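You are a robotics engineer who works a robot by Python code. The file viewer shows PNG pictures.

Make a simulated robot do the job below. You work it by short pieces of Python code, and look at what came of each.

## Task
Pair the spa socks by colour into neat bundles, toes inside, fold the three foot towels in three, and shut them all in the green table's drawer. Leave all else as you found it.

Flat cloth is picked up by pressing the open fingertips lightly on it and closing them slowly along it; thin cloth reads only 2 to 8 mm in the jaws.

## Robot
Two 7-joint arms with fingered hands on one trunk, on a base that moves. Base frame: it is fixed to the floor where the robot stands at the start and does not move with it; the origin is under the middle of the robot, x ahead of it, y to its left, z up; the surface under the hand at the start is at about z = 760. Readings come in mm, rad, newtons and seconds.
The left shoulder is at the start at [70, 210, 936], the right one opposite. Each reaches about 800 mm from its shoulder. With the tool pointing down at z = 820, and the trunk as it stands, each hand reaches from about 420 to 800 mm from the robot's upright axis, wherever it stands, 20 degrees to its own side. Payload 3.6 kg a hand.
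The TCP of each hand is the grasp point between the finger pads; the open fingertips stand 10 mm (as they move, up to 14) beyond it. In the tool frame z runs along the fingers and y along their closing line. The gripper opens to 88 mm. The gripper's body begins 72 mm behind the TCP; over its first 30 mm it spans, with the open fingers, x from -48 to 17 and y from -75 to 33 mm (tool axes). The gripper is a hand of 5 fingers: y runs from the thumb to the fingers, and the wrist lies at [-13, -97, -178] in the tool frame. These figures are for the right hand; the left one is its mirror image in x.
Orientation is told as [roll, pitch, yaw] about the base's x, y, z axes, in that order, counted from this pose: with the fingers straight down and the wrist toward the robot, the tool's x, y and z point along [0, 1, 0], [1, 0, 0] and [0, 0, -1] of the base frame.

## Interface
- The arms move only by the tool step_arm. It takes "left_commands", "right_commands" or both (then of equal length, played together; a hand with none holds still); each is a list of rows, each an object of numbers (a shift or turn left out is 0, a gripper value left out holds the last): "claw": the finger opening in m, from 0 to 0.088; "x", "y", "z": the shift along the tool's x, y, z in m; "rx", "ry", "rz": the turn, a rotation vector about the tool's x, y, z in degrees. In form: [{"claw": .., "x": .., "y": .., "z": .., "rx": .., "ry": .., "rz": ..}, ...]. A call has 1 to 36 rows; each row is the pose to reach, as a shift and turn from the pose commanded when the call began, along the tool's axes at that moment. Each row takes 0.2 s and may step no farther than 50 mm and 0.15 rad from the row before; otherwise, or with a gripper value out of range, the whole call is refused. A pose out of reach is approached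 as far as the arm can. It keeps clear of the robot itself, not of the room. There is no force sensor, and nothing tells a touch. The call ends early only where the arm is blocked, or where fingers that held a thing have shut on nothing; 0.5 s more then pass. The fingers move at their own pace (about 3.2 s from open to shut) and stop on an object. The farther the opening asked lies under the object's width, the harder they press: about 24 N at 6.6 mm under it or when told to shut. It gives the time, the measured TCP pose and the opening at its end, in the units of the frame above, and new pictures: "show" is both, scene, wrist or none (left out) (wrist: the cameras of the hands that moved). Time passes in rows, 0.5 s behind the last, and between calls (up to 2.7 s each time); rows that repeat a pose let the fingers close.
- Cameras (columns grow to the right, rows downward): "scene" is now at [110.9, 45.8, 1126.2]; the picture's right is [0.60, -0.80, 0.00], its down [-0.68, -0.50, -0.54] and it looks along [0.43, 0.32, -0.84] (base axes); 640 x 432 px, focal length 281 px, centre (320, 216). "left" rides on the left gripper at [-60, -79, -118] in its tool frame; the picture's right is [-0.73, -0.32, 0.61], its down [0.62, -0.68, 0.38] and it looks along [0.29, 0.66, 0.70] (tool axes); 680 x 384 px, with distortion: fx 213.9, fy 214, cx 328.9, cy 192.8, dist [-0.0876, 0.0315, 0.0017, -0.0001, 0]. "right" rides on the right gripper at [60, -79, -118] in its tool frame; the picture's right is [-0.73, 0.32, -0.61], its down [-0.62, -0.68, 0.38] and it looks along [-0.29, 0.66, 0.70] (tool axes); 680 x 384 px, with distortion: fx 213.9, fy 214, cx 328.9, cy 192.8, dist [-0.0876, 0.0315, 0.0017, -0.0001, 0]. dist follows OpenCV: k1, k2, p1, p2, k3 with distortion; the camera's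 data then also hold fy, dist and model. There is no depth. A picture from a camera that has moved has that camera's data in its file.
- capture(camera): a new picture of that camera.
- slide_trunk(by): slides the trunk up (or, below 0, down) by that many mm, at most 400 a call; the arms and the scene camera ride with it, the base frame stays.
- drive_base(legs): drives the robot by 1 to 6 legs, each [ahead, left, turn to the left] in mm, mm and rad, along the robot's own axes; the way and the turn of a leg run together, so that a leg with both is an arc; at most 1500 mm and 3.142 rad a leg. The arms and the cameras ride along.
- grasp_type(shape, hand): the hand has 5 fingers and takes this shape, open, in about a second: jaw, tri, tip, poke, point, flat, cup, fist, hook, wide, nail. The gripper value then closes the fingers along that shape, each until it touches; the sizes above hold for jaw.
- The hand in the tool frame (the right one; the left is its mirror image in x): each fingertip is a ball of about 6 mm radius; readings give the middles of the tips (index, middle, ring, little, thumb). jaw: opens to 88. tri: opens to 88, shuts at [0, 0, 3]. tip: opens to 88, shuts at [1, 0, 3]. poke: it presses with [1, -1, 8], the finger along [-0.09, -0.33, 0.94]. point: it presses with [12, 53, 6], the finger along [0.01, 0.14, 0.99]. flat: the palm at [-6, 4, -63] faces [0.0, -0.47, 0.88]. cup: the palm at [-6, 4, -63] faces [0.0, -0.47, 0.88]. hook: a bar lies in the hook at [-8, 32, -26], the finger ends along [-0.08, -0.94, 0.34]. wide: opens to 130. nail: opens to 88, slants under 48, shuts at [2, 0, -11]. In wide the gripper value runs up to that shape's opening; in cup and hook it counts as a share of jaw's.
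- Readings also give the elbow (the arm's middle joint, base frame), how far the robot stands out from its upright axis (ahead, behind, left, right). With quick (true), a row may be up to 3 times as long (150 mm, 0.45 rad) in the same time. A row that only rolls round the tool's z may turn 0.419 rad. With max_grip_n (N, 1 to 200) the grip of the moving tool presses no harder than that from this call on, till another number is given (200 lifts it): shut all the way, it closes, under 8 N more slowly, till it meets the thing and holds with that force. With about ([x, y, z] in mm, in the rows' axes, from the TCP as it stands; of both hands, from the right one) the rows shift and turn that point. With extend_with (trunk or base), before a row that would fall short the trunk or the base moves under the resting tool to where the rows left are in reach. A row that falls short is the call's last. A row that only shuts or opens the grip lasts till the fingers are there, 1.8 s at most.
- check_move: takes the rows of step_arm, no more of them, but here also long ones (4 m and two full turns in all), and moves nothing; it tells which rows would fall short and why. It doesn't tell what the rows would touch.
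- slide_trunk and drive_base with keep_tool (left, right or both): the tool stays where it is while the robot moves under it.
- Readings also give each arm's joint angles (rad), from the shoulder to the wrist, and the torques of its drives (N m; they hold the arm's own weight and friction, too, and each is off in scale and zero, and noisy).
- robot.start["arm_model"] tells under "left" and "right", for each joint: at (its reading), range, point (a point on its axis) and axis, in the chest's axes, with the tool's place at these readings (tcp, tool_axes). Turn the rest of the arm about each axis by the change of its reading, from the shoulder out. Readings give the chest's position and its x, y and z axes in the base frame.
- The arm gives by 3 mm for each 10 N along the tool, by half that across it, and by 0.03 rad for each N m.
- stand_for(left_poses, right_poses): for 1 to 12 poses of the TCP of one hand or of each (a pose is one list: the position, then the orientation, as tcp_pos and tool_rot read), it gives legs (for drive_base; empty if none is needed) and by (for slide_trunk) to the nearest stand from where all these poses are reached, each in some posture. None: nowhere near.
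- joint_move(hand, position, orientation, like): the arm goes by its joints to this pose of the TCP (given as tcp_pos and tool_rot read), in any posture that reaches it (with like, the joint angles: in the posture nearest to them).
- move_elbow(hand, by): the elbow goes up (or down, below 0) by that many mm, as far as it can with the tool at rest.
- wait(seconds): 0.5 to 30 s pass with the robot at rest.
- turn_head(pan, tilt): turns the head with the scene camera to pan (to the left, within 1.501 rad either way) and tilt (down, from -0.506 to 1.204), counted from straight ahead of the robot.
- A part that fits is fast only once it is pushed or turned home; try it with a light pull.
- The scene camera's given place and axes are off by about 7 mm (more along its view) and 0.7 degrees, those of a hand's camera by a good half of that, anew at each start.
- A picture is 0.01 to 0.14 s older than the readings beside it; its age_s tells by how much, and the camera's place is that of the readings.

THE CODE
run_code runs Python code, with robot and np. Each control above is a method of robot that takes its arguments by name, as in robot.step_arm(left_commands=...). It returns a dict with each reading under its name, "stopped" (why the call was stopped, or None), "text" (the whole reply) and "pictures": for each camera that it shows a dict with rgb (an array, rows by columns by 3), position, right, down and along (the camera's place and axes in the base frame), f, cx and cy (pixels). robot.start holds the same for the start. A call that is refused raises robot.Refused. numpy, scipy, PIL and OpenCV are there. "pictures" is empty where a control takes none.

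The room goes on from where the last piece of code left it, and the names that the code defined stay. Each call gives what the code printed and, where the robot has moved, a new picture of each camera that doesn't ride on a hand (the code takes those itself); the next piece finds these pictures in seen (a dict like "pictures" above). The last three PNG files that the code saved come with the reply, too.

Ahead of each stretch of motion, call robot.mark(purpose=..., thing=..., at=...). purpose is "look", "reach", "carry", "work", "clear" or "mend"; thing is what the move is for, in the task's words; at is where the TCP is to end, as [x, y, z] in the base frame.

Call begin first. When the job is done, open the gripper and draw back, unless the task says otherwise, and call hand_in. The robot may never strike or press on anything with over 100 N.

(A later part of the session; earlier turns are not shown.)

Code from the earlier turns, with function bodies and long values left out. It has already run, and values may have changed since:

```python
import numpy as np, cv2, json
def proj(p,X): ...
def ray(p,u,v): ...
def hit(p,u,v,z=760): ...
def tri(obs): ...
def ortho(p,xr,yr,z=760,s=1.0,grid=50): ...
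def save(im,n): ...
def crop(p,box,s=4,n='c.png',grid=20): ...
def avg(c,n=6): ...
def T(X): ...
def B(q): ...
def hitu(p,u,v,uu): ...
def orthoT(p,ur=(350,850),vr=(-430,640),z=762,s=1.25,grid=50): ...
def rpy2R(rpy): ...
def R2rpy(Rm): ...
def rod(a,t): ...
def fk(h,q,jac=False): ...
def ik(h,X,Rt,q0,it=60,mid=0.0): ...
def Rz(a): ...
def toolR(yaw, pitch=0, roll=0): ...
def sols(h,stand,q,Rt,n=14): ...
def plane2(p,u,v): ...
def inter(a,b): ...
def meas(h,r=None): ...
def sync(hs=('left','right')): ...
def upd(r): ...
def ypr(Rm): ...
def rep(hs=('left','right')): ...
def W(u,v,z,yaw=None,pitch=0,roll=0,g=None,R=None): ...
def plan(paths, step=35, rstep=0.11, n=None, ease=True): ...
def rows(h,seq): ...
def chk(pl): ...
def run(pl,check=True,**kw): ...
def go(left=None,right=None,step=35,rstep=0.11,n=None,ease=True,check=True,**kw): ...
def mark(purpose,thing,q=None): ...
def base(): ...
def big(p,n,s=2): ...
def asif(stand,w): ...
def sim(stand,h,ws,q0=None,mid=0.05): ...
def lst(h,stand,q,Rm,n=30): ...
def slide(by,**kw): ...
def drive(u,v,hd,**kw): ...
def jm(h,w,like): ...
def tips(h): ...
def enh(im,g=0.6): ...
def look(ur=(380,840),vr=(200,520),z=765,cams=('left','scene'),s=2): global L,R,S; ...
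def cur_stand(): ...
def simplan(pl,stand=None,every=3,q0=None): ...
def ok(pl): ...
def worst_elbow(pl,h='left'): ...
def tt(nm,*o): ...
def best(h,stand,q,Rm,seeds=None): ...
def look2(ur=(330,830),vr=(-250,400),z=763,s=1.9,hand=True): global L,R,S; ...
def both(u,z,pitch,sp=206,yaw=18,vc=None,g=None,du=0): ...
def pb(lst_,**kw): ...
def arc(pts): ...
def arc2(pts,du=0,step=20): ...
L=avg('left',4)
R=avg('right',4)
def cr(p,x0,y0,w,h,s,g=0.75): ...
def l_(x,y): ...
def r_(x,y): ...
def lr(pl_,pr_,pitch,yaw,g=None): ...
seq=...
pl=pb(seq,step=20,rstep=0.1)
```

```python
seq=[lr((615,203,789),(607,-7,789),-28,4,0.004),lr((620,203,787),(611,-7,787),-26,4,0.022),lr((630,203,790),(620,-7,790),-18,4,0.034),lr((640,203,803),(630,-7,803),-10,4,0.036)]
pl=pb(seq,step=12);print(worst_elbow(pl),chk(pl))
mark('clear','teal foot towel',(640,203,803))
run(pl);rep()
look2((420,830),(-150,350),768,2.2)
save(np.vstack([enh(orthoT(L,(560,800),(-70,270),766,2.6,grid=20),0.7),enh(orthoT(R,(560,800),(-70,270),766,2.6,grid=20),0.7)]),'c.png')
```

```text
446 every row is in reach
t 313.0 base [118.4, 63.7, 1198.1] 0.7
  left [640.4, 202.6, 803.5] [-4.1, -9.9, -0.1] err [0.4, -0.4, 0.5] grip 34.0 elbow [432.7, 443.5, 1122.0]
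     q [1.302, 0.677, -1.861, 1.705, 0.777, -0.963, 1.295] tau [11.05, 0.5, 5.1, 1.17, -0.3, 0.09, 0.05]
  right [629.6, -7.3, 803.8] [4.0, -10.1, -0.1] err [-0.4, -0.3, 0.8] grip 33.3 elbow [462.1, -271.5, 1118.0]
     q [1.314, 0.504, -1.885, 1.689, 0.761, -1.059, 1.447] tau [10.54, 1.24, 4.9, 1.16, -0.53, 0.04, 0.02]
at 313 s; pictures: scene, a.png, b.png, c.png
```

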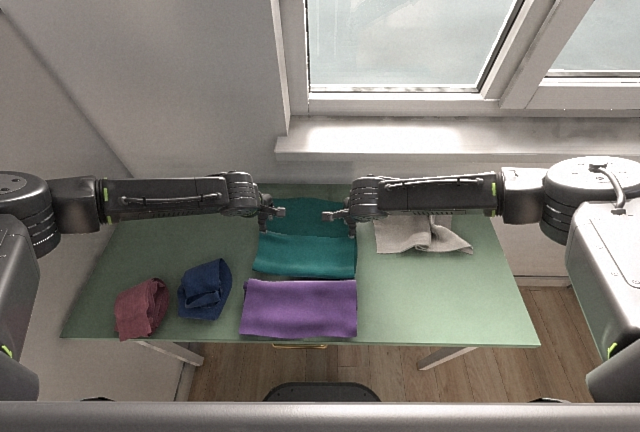

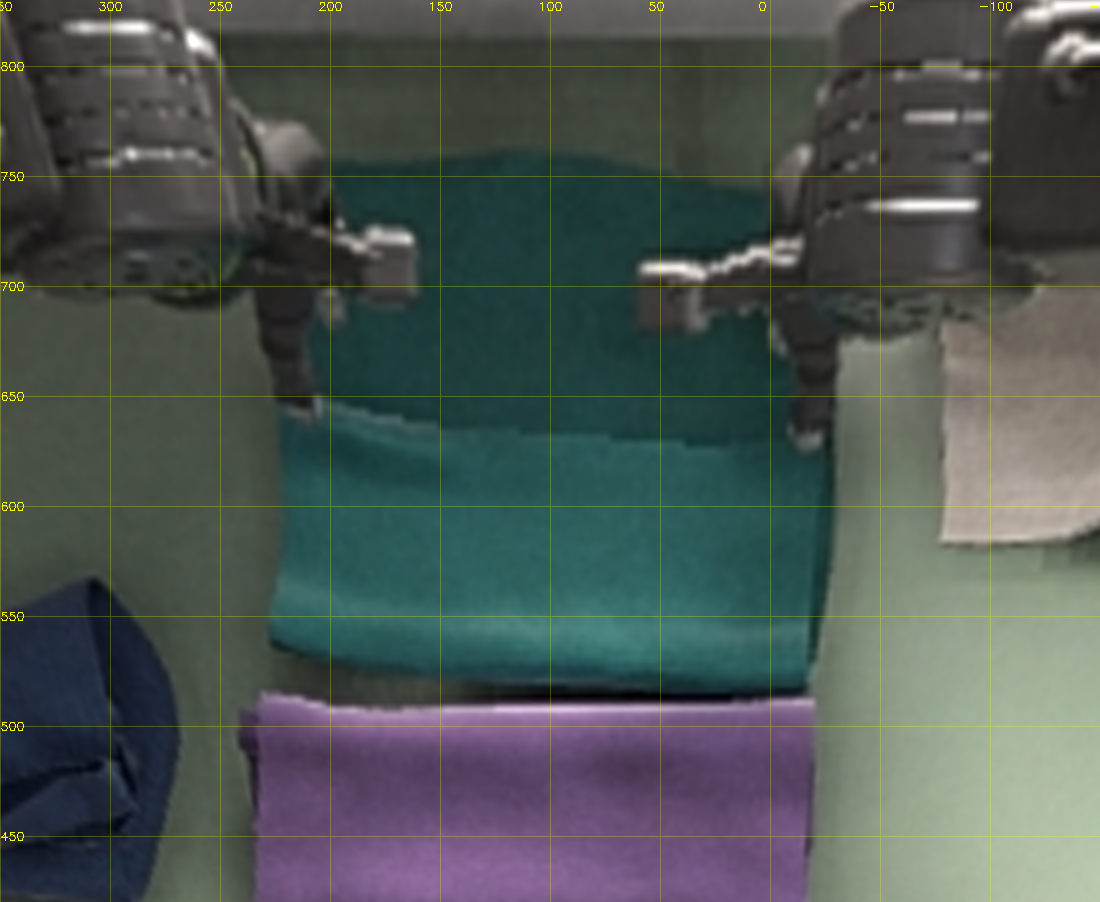

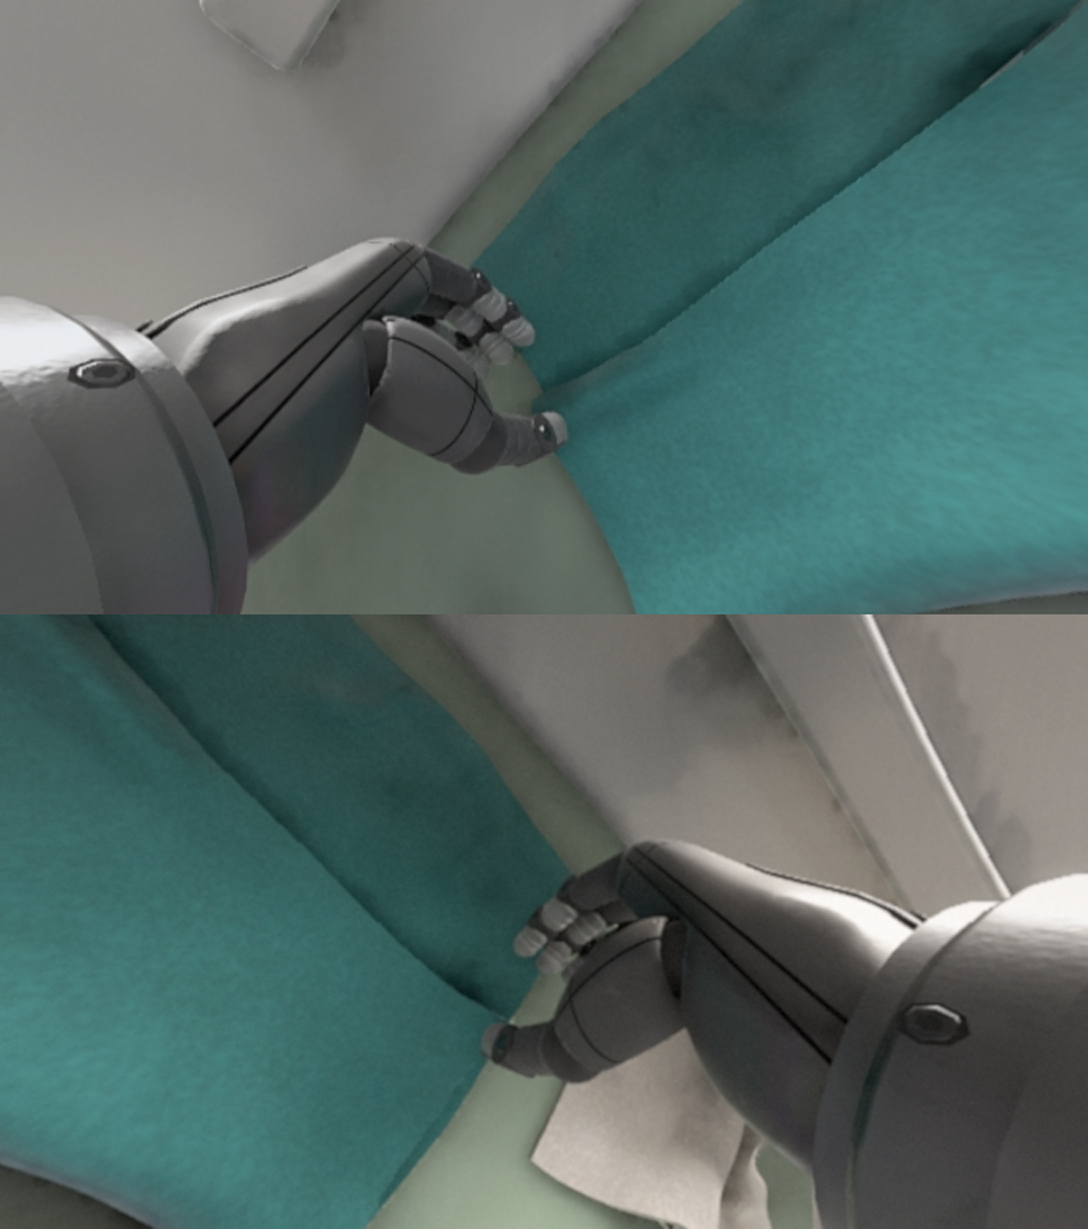

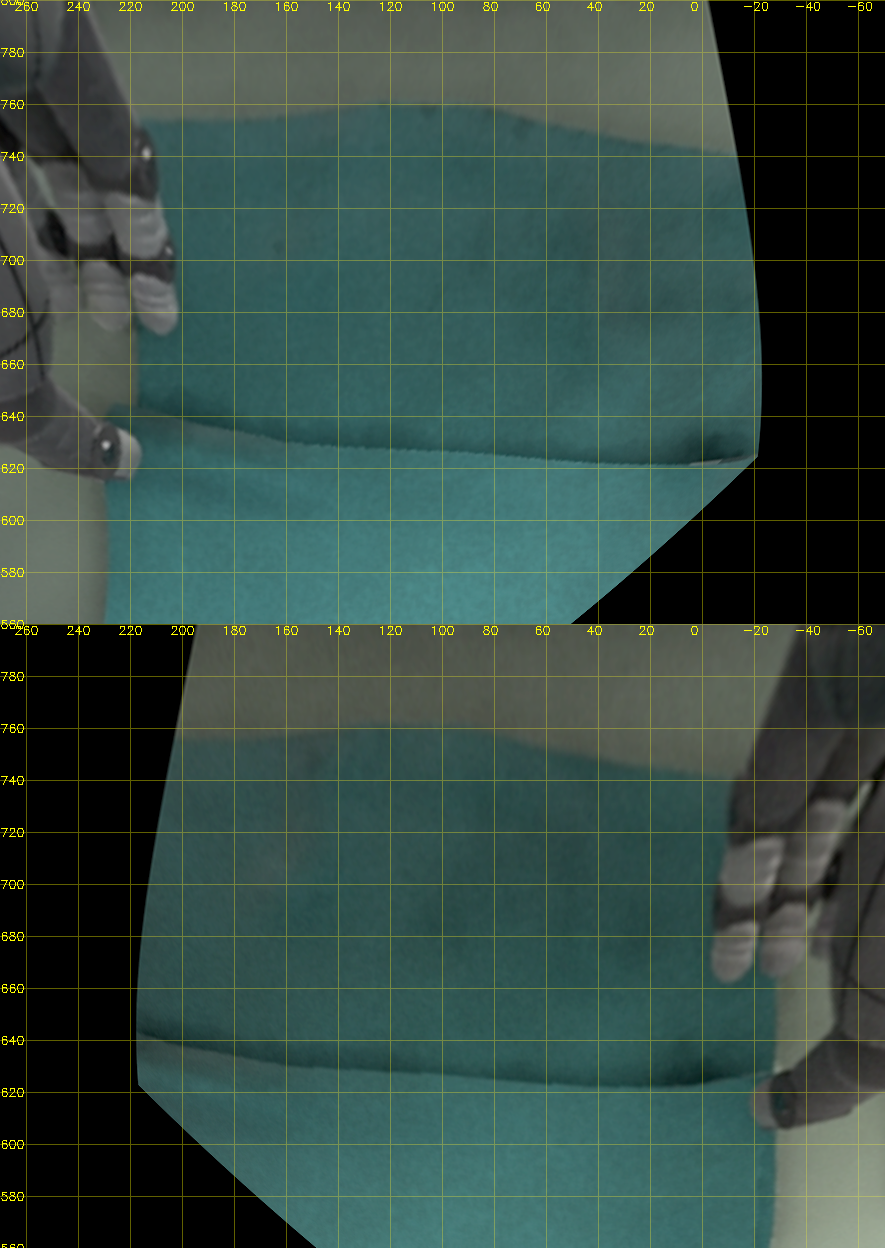

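```python
pl=plan({'left':[W(720,196,790,-2,-3,g=0.036),W(737.5,195,779,-2,-2),W(737.5,195,770,-2,-2)],'right':[W(706,-13,790,0,-3,g=0.036),W(723.5,-14,779,-2,-2),W(723.5,-14,770,-2,-2)]},step=17)
print(worst_elbow(pl),chk(pl))
mark('reach','teal foot towel',(737.5,195,770))
run(pl);rep();print(tips('left'),tips('right'))
look2((420,830),(-150,350),768,2.2)
```

```text
443 every row is in reach
t 315.4 base [118.4, 63.7, 1197.2] 0.7
  left [738.0, 194.6, 771.1] [-2.0, -2.2, -0.1] err [0.5, -0.4, 1.1] grip 34.8 elbow [455.8, 384.2, 1094.0]
     q [1.23, 0.459, -1.833, 1.234, 0.738, -0.756, 1.23] tau [11.91, 0.19, 4.03, 0.02, -0.07, 0.14, -0.03]
  right [722.5, -14.3, 771.4] [-2.1, -2.1, 0.0] err [-1.0, -0.3, 1.4] grip 33.3 elbow [470.9, -226.6, 1093.0]
     q [1.241, 0.353, -1.871, 1.269, 0.677, -0.894, 1.449] tau [11.01, 0.22, 3.67, 0.38, -0.31, 0.01, -0.05]
[[760.4 188.8 767.1]
 [761.4 204.1 767.1]
 [763.4 216.7 769.9]
 [764.7 229.7 779.9]
 [713.4 194.6 770.6]] [[745.8 -10.  766.6]
 [745.2 -23.3 767.8]
 [745.7 -37.9 770.5]
 [746.7 -51.  780.1]
 [697.6 -13.6 768.9]]
at 315 s; pictures: scene, a.png, b.png
```

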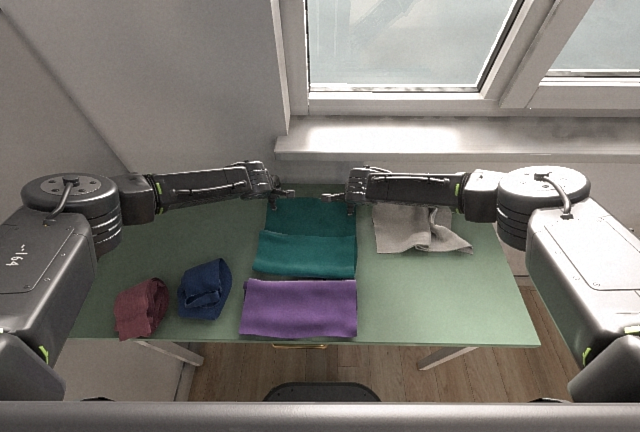

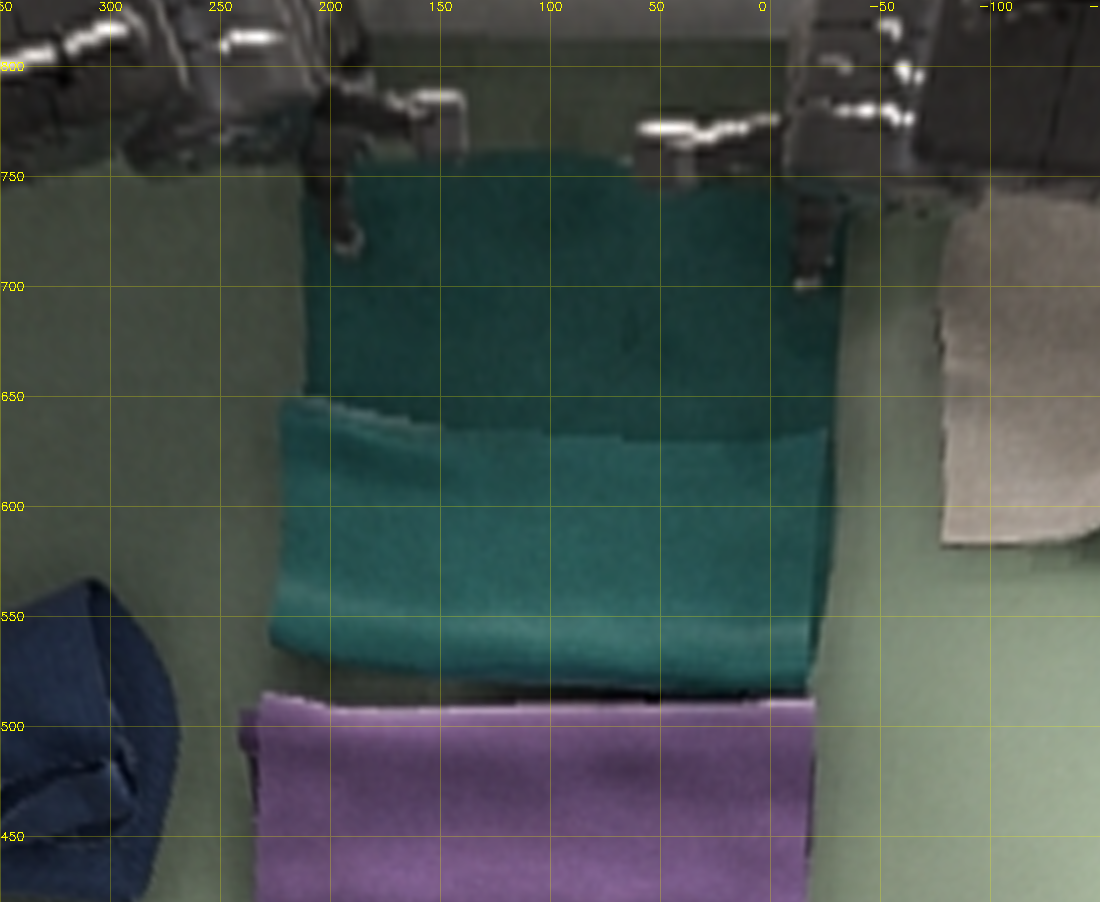

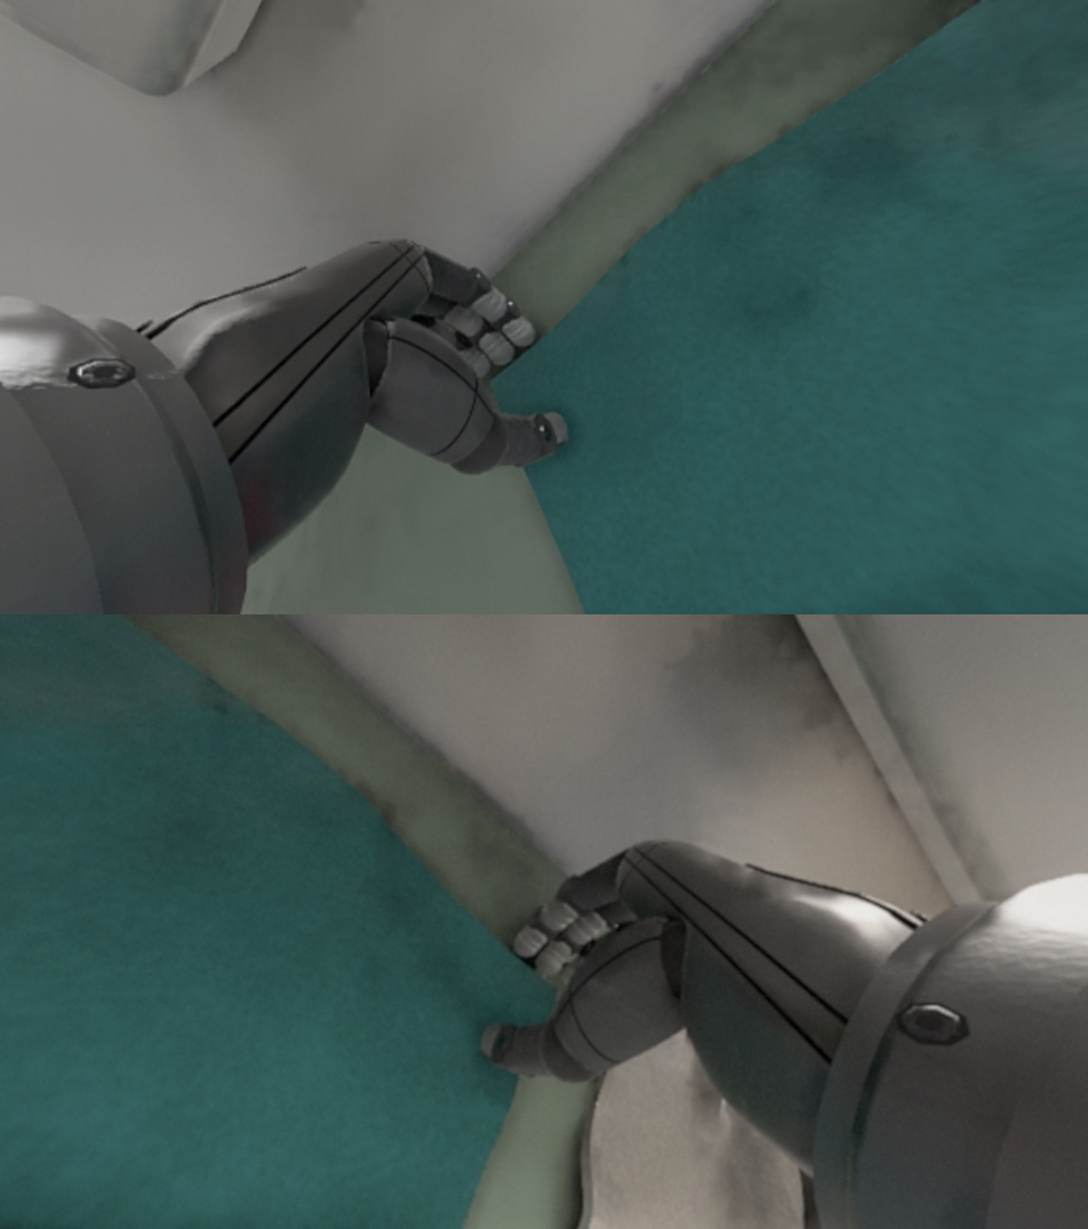

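```python
mark('work','teal foot towel',(735,195,770))
go(left=[W(735,195,770,-2,-2,g=0)],right=[W(722,-14,770,-2,-2,g=0)],n=10,ease=False)
rep();print(tips('left'),tips('right'))
look2((420,830),(-150,350),768,2.2)
```

```text
t 318.6 base [118.5, 63.6, 1197.2] 0.7
  left [735.7, 194.7, 770.6] [-2.0, -2.1, -0.1] err [0.7, -0.3, 0.6] grip 6.7 elbow [455.2, 385.5, 1094.0]
     q [1.227, 0.466, -1.833, 1.248, 0.726, -0.759, 1.241] tau [12.28, 0.45, 4.13, 0.35, -0.14, 0.13, 0.03]
  right [721.6, -14.4, 771.4] [-2.1, -2.0, 0.0] err [-0.4, -0.4, 1.4] grip 3.0 elbow [470.2, -228.5, 1093.0]
     q [1.241, 0.356, -1.869, 1.276, 0.67, -0.895, 1.454] tau [10.91, 0.66, 3.44, 0.72, -0.21, -0.03, -0.03]
[[744.4 187.9 766.9]
 [743.9 203.2 768.2]
 [742.1 217.8 769.7]
 [744.5 230.2 780.2]
 [732.8 192.3 770.7]] [[728.9  -6.6 767.4]
 [726.1 -23.6 769.6]
 [723.7 -37.6 771.3]
 [724.4 -51.3 781.2]
 [719.  -11.2 772.2]]
at 319 s; pictures: scene, a.png, b.png
```

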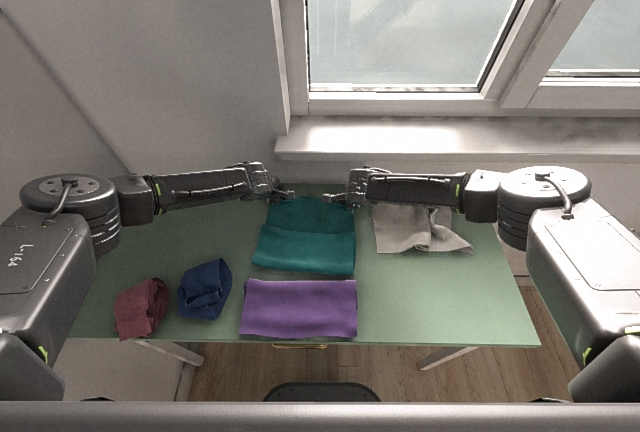

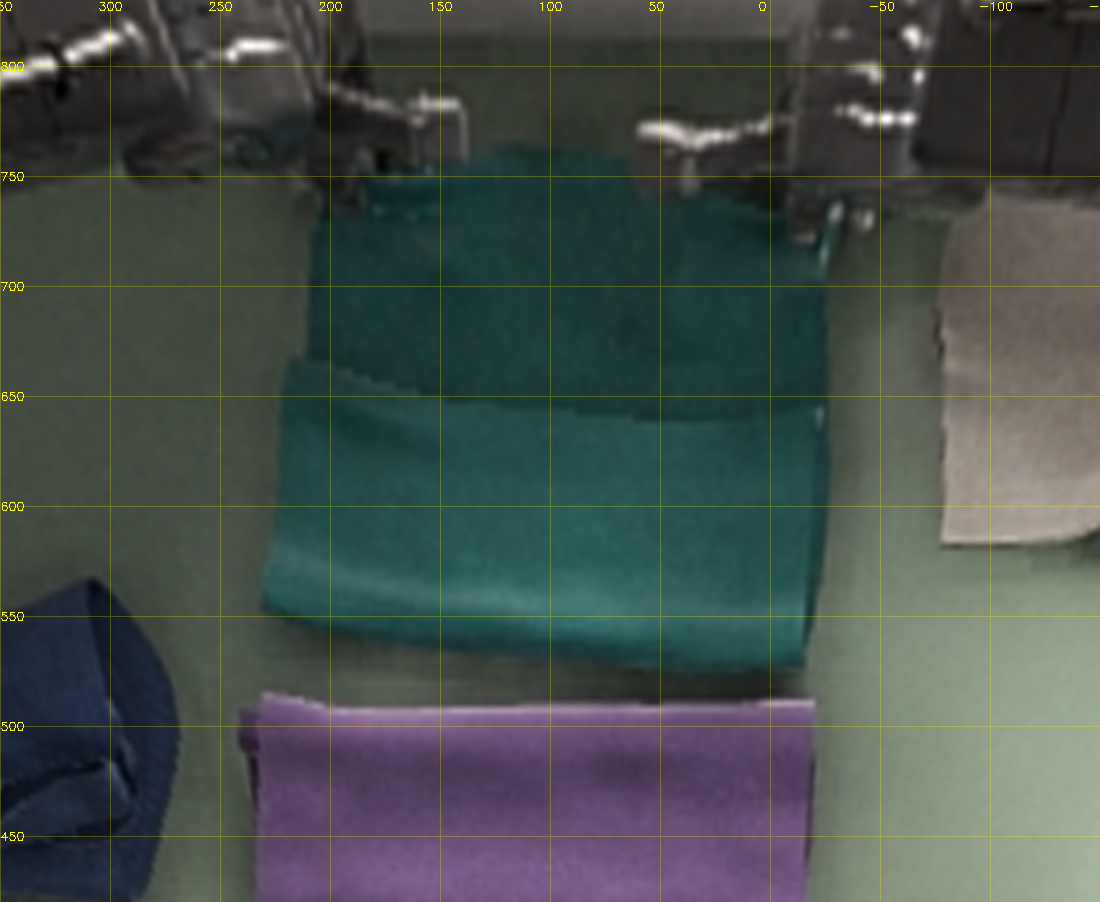

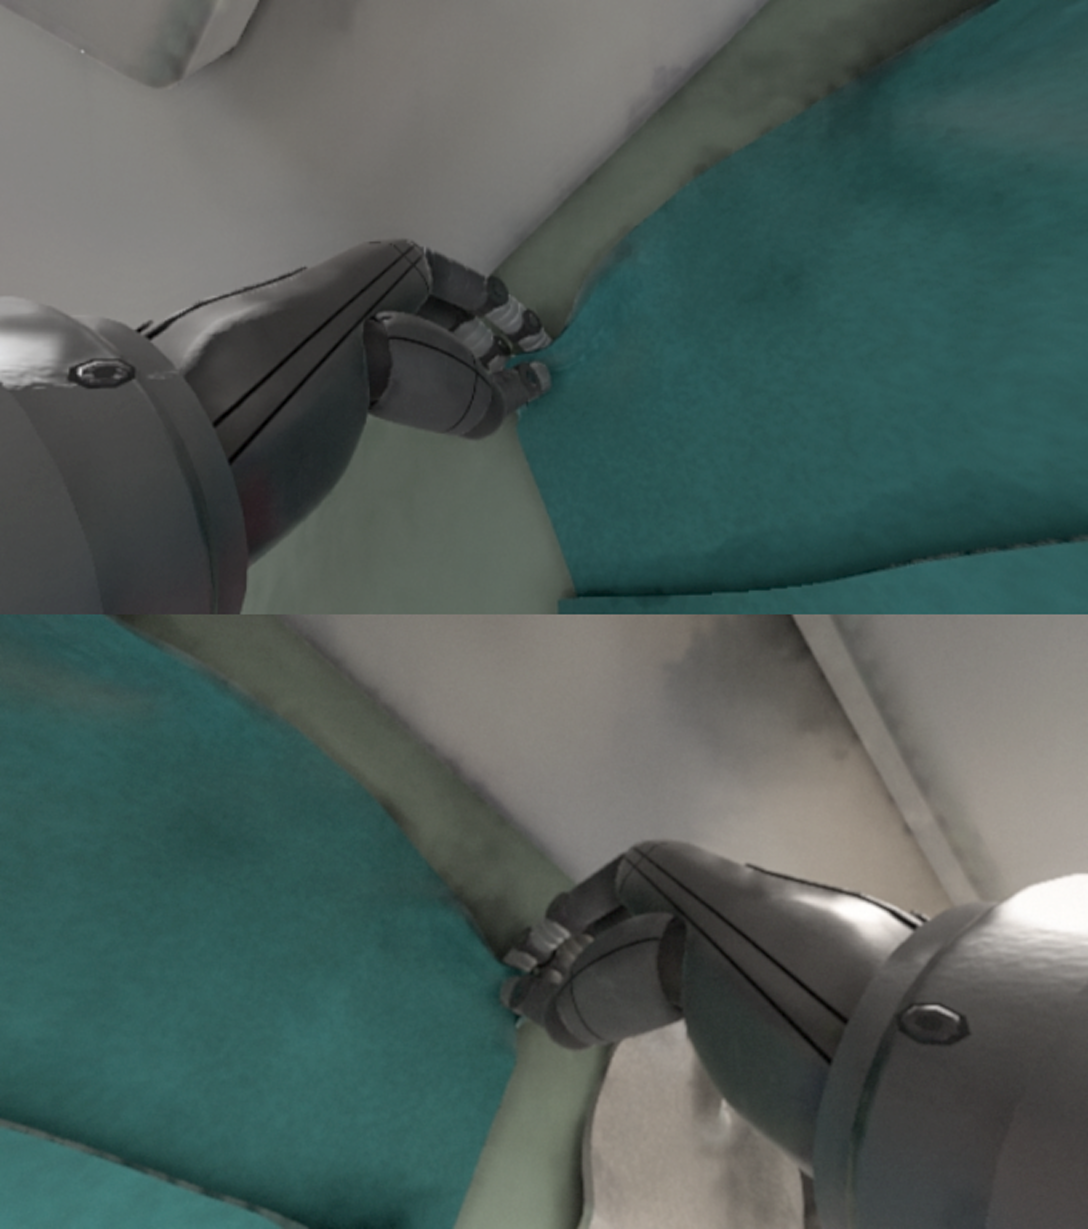

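```python
def lr2(pl_,pr_,pitch,yl,yr,g=None): return W(*pl_,yl,pitch,g=g),W(*pr_,yr,pitch,g=g)
seq=[lr2((726,196,802),(712,-12,804),7,-5,0),lr2((698,199,835),(682,-9,839),17,-10,4),lr2((658,202,845),(639,-6,850),26,-14,8),lr2((613,206,831),(591,-2,834),34,-17,10),lr2((577,209,805),(552,2,805),38,-18,10)]
pl=pb(seq,step=20,rstep=0.1);print(worst_elbow(pl),chk(pl))
mark('work','teal foot towel',(577,209,805))
run(pl);rep()
look2((440,720),(-100,330),775,2.6)
```

```text
508 every row is in reach
t 322.4 base [118.4, 63.7, 1197.7] 0.7
  left [577.0, 208.9, 805.0] [-18.1, 38.1, 0.2] err [-0.0, -0.1, 0.0] grip 0.7 elbow [319.9, 506.6, 1049.0]
     q [0.756, 0.956, -1.761, 1.976, -0.916, -0.946, 2.018] tau [6.44, 3.74, 3.59, 3.18, -0.58, -0.36, 0.08]
  right [551.1, 1.5, 805.2] [10.0, 38.0, -0.1] err [-0.9, -0.5, 0.2] grip 0.0 elbow [357.8, -313.6, 998.0]
     q [0.717, 0.66, -1.805, 1.993, -0.77, -1.354, 1.834] tau [6.48, 2.34, 3.08, 3.24, -1.1, -0.11, 0.02]
at 323 s; pictures: scene, a.png, b.png
```

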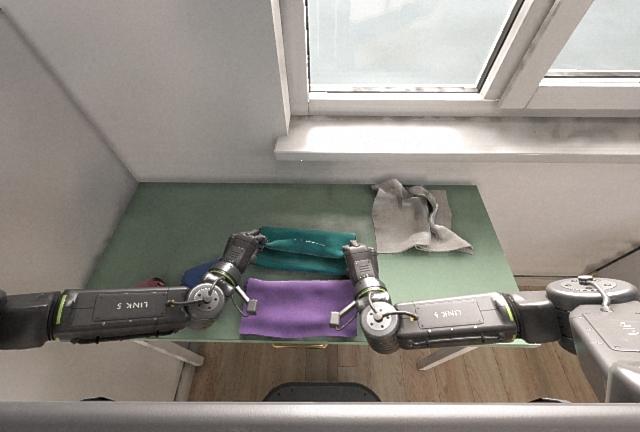

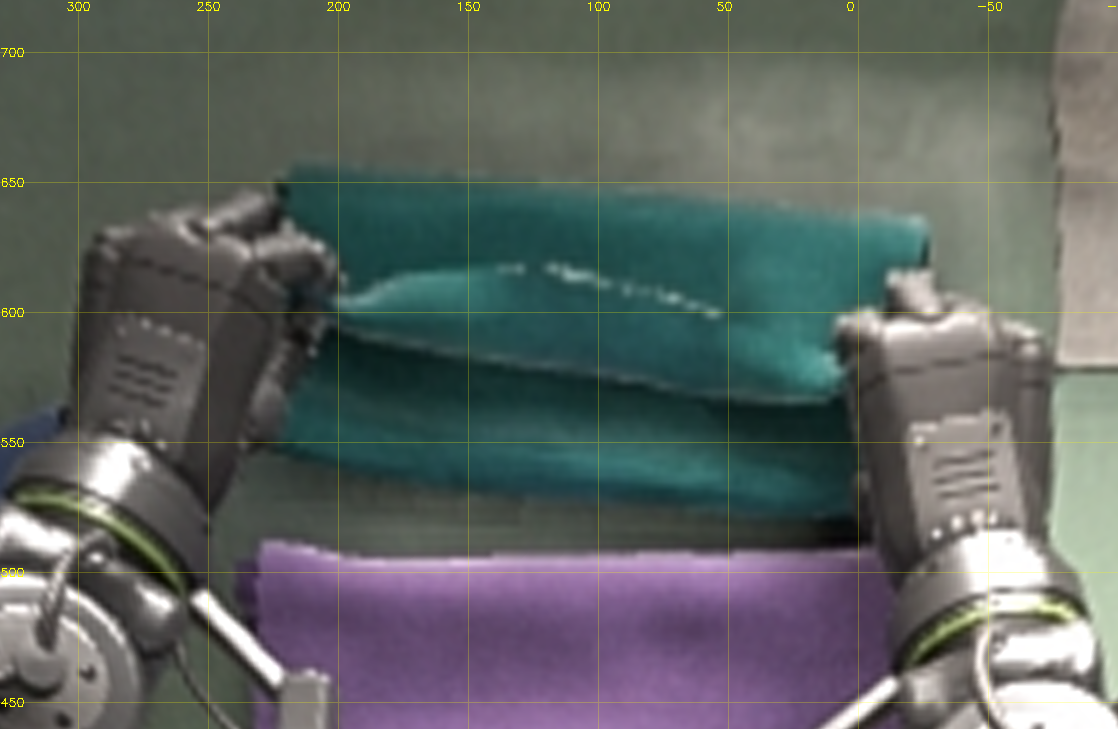

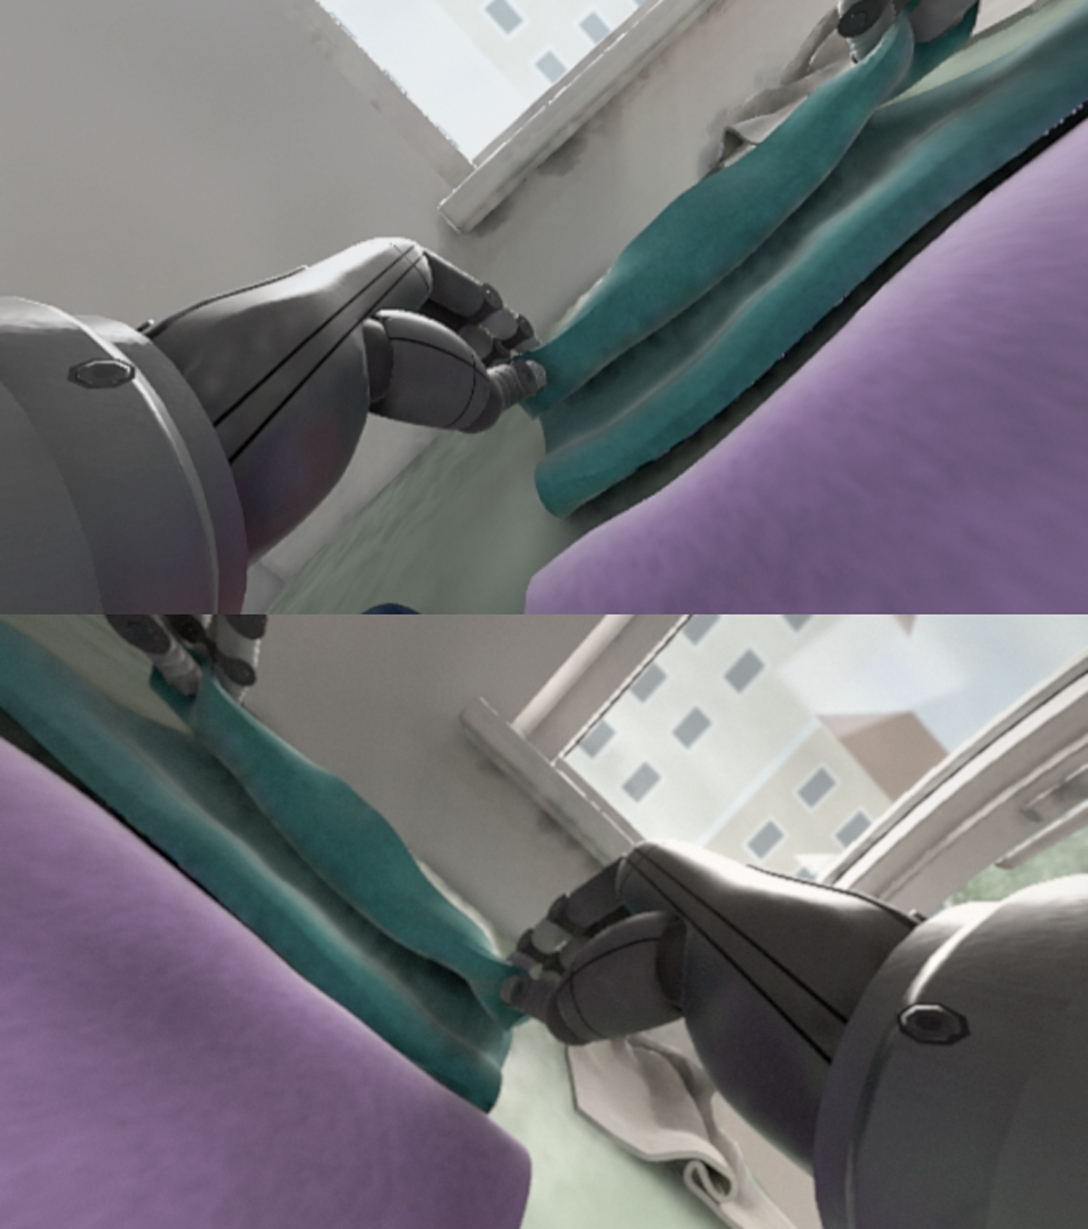

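```python
seq=[lr2((571,209,798),(545,2,798),38,-18,10,0.004),lr2((566,209,796),(541,2,796),34,-18,10,0.02),lr2((552,209,800),(528,2,802),26,-16,10,0.028),lr2((525,209,818),(503,2,818),20,-14,10,0.032)]
pl=pb(seq,step=13,rstep=0.1);print(worst_elbow(pl),chk(pl))
mark('clear','teal foot towel',(525,209,818))
run(pl);rep()
look2((440,720),(-100,330),775,2.6)
```

```text
520 every row is in reach
t 324.9 base [118.4, 63.7, 1197.4] 0.7
  left [525.0, 208.2, 817.8] [-14.1, 20.2, 0.2] err [0.0, -0.8, -0.2] grip 31.1 elbow [323.3, 518.2, 1071.0]
     q [0.862, 1.016, -1.801, 2.25, -0.386, -1.077, 1.677] tau [6.32, 3.9, 3.36, 3.33, -0.57, 0.02, 0.06]
  right [502.3, 2.0, 818.0] [9.9, 19.8, 0.1] err [-0.7, -0.0, -0.0] grip 32.2 elbow [310.4, -325.3, 975.0]
     q [0.473, 0.707, -1.447, 2.236, -0.422, -1.349, 1.412] tau [6.11, 2.93, 2.72, 4.21, -0.83, 0.12, -0.01]
at 325 s; pictures: scene, a.png, b.png
```

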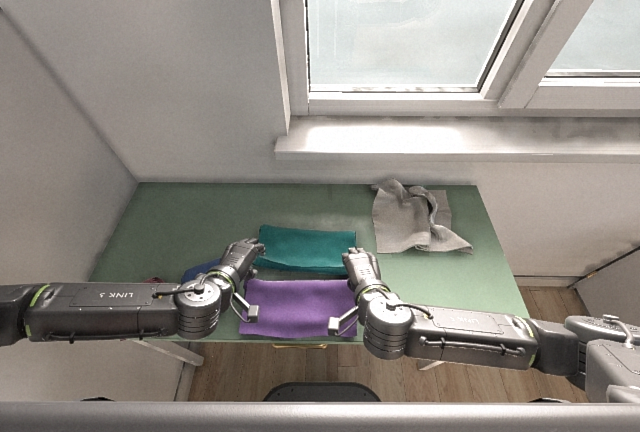

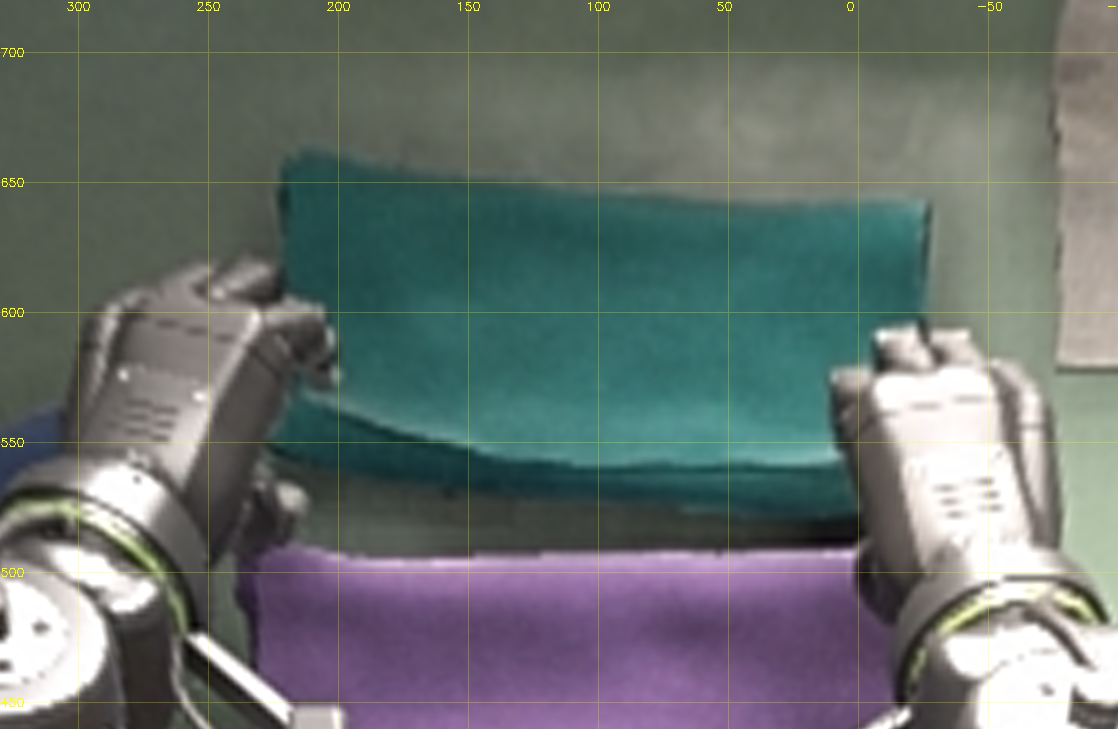

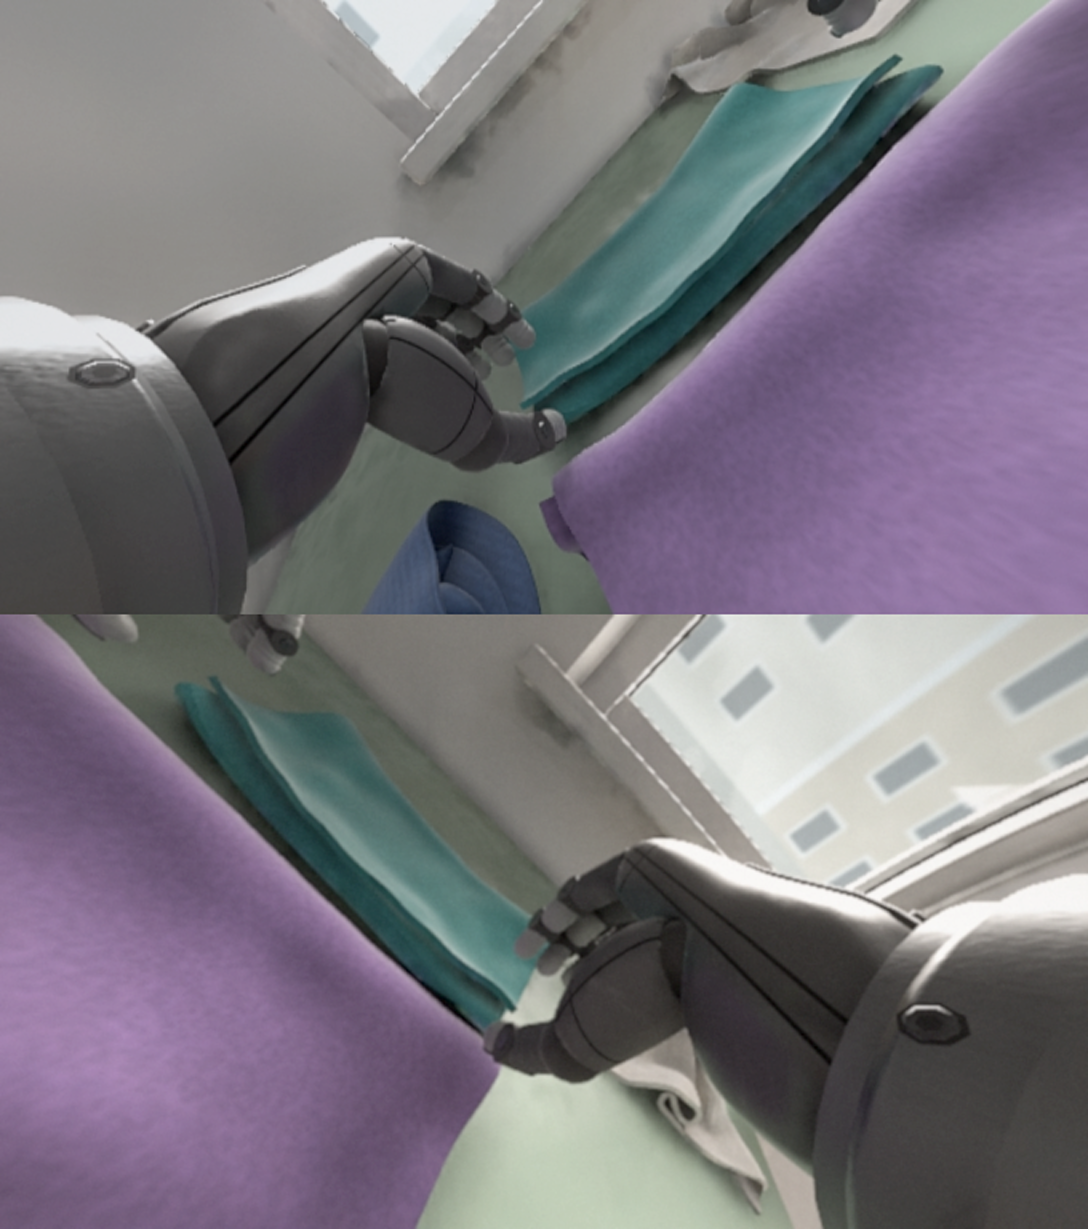

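```python
for st in [(70,-160,0,262),(90,-140,0,262),(60,-150,-15,262)]:
    print(st)
    sim(st,'right',[W(520,-160,810,-10,10),W(597,-95,790,-35,4),W(597,-95,769,-35,4),W(520,-200,795,-5,10),W(445,-315,795,25,12)])
    sim(st,'left',[W(500,-20,830,-40,15),W(560,-110,770,-60,4),W(620,-170,770,-90,4)])
```

```text
(70, -160, 0, 262)
    right [520.0, -160.0, 810.0] err 0.0 elbow [178.0, -335.0, 894.0] wrist [394.0, -150.0, 968.0] [0.06, -0.06, -0.71, 1.84, -0.62, -1.37, 0.83]
    right [597.0, -95.0, 790.0] err 26.6 elbow [265.0, -245.0, 947.0] wrist [492.0, -60.0, 950.0] [0.38, -0.37, -0.59, 1.16, -0.75, -1.38, 1.29]
    right [597.0, -95.0, 769.0] err 15.7 elbow [275.0, -244.0, 953.0] wrist [496.0, -53.0, 934.0] [0.42, -0.37, -0.62, 1.05, -0.72, -1.38, 1.36]
    right [520.0, -200.0, 795.0] err 0.0 elbow [172.0, -383.0, 892.0] wrist [393.0, -202.0, 953.0] [0.03, 0.1, -0.67, 1.92, -0.47, -1.28, 0.78]
    right [445.0, -315.0, 795.0] err 0.0 elbow [123.0, -586.0, 977.0] wrist [331.0, -382.0, 949.0] [-0.18, 0.83, -0.56, 2.23, 0.12, -0.79, 0.57]
    left [500.0, -20.0, 830.0] err 0.0 elbow [279.0, 309.0, 1111.0] wrist [401.0, 79.0, 977.0] [1.04, 1.1, -1.78, 2.11, 0.05, -0.47, 1.17]
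    left [560.0, -110.0, 770.0] err 0.0 elbow [410.0, 181.0, 1136.0] wrist [516.0, -9.0, 941.0] [1.41, 0.52, -2.22, 1.59, 0.78, -0.17, 0.69]
    left [620.0, -170.0, 770.0] err 0.0 elbow [438.0, 55.0, 1127.0] wrist [633.0, -61.0, 941.0] [1.4, 0.08, -2.42, 0.86, 0.01, 0.64, 1.39]
(90, -140, 0, 262)
    right [520.0, -160.0, 810.0] err 0.0 elbow [176.0, -330.0, 891.0] wrist [394.0, -150.0, 968.0] [-0.02, -0.01, -0.7, 1.95, -0.62, -1.37, 0.81]
    right [597.0, -95.0, 790.0] err 23.4 elbow [253.0, -226.0, 933.0] wrist [491.0, -57.0, 950.0] [0.25, -0.37, -0.54, 1.32, -0.84, -1.38, 1.19]
    right [597.0, -95.0, 769.0] err 12.9 elbow [261.0, -226.0, 936.0] wrist [496.0, -51.0, 934.0] [0.28, -0.37, -0.55, 1.23, -0.83, -1.38, 1.25]
    right [520.0, -200.0, 795.0] err 0.0 elbow [163.0, -371.0, 890.0] wrist [393.0, -202.0, 953.0] [-0.07, 0.12, -0.61, 2.01, -0.48, -1.26, 0.73]
    right [445.0, -315.0, 795.0] err 0.0 elbow [118.0, -578.0, 993.0] wrist [331.0, -382.0, 949.0] [-0.32, 0.87, -0.46, 2.28, 0.13, -0.73, 0.56]
    left [500.0, -20.0, 830.0] err 0.0 elbow [299.0, 325.0, 1099.0] wrist [401.0, 79.0, 977.0] [0.98, 1.07, -1.75, 2.18, 0.0, -0.57, 1.19]
    left [560.0, -110.0, 770.0] err 0.0 elbow [420.0, 207.0, 1112.0] wrist [516.0, -9.0, 941.0] [1.3, 0.55, -2.07, 1.65, 0.73, -0.31, 0.65]
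    left [620.0, -170.0, 770.0] err 0.0 elbow [461.0, 69.0, 1139.0] wrist [633.0, -61.0, 941.0] [1.45, 0.06, -2.46, 0.98, 0.09, 0.54, 1.37]
(60, -150, -15, 262)
    right [520.0, -160.0, 810.0] err 0.0 elbow [176.0, -337.0, 910.0] wrist [394.0, -150.0, 968.0] [0.25, -0.12, -0.95, 1.63, -0.49, -1.33, 0.88]
    right [597.0, -95.0, 790.0] err 28.0 elbow [333.0, -299.0, 1052.0] wrist [488.0, -68.0, 961.0] [1.03, -0.37, -1.73, 0.87, 0.42, -1.38, 1.85]
    right [597.0, -95.0, 769.0] err 75.5 elbow [326.0, -297.0, 1040.0] wrist [499.0, -92.0, 924.0] [0.98, -0.37, -1.77, 0.73, 0.42, -1.36, 1.85]
    right [520.0, -200.0, 795.0] err 0.0 elbow [325.0, -469.0, 1052.0] wrist [393.0, -202.0, 953.0] [1.1, 0.18, -1.88, 1.7, 0.19, -1.32, 1.74]
    right [445.0, -315.0, 795.0] err 0.0 elbow [216.0, -618.0, 1079.0] wrist [331.0, -382.0, 949.0] [1.08, 0.79, -1.92, 2.05, -0.03, -0.71, 1.35]
    left [500.0, -20.0, 830.0] err 0.0 elbow [314.0, 305.0, 1141.0] wrist [401.0, 79.0, 977.0] [0.83, 1.39, -1.68, 2.23, -0.27, -0.51, 1.5]
    left [560.0, -110.0, 770.0] err 0.0 elbow [423.0, 205.0, 1117.0] wrist [516.0, -9.0, 941.0] [1.22, 0.92, -1.98, 1.76, 0.63, -0.3, 0.69]
    left [620.0, -170.0, 770.0] err 0.0 elbow [483.0, 74.0, 1153.0] wrist [633.0, -61.0, 941.0] [1.48, 0.45, -2.43, 1.18, 0.07, 0.46, 1.31]
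at 325 s; pictures: none, as the robot has not moved
```

```python
st=cur_stand()
for y in (-35,-25):
  sim(st,'right',[W(550,-50,815,-10,12),W(597,-95,790,y,4),W(597,-95,769,y,4),W(520,-200,795,-5,10),W(445,-315,795,15,12)])
sim(st,'left',[W(500,60,830,-40,15),W(560,-110,770,-60,4),W(620,-170,770,-90,4)])
S=avg('scene',6);save(cr(S,360,165,130,100,8,0.9),'a.png')
L=avg('left',3);save(cr(L,390,0,220,100,5),'b.png')
```

```text
right [550.0, -50.0, 815.0] err 0.0 elbow [214.0, -239.0, 904.0] wrist [418.0, -40.0, 969.0] [-0.0, 0.36, -0.66, 2.13, -0.39, -1.37, 0.93]
    right [597.0, -95.0, 790.0] err 0.0 elbow [222.0, -102.0, 894.0] wrist [500.0, -43.0, 961.0] [0.01, -0.12, -0.22, 1.86, -0.63, -1.38, 0.77]
    right [597.0, -95.0, 769.0] err 0.0 elbow [220.0, -114.0, 892.0] wrist [500.0, -43.0, 940.0] [0.01, -0.08, -0.25, 1.8, -0.61, -1.35, 0.84]
    right [520.0, -200.0, 795.0] err 0.0 elbow [117.0, -298.0, 939.0] wrist [393.0, -202.0, 953.0] [-0.39, 0.52, -0.09, 2.21, 0.04, -0.99, 0.56]
    right [445.0, -315.0, 795.0] err 0.0 elbow [83.0, -422.0, 1108.0] wrist [321.0, -361.0, 949.0] [-1.09, 1.07, 0.35, 2.08, 0.61, -0.21, 0.35]
    right [550.0, -50.0, 815.0] err 0.0 elbow [214.0, -239.0, 904.0] wrist [418.0, -40.0, 969.0] [-0.0, 0.36, -0.66, 2.13, -0.39, -1.37, 0.93]
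    right [597.0, -95.0, 790.0] err 0.0 elbow [224.0, -153.0, 891.0] wrist [493.0, -60.0, 961.0] [0.02, 0.05, -0.31, 1.91, -0.43, -1.38, 0.74]
    right [597.0, -95.0, 769.0] err 0.0 elbow [224.0, -165.0, 892.0] wrist [493.0, -60.0, 940.0] [0.02, 0.09, -0.34, 1.85, -0.42, -1.33, 0.81]
    right [520.0, -200.0, 795.0] err 0.0 elbow [126.0, -322.0, 951.0] wrist [393.0, -202.0, 953.0] [-0.38, 0.62, -0.15, 2.21, 0.02, -0.98, 0.69]
    right [445.0, -315.0, 795.0] err 0.0 elbow [89.0, -427.0, 1115.0] wrist [321.0, -361.0, 949.0] [-1.12, 1.1, 0.35, 2.08, 0.47, -0.19, 0.52]
    left [500.0, 60.0, 830.0] err 0.0 elbow [376.0, 446.0, 1030.0] wrist [401.0, 159.0, 977.0] [0.87, 0.68, -1.67, 2.17, -0.02, -0.95, 1.18]
    left [560.0, -110.0, 770.0] err 0.0 elbow [447.0, 258.0, 1037.0] wrist [516.0, -9.0, 941.0] [1.04, 0.03, -1.75, 1.33, 0.68, -0.64, 0.61]
    left [620.0, -170.0, 770.0] err 26.2 elbow [421.0, 138.0, 1054.0] wrist [620.0, -45.0, 940.0] [1.01, -0.37, -1.48, 0.42, 1.72, -0.72, -1.09]
at 325 s; pictures: a.png, b.png
```

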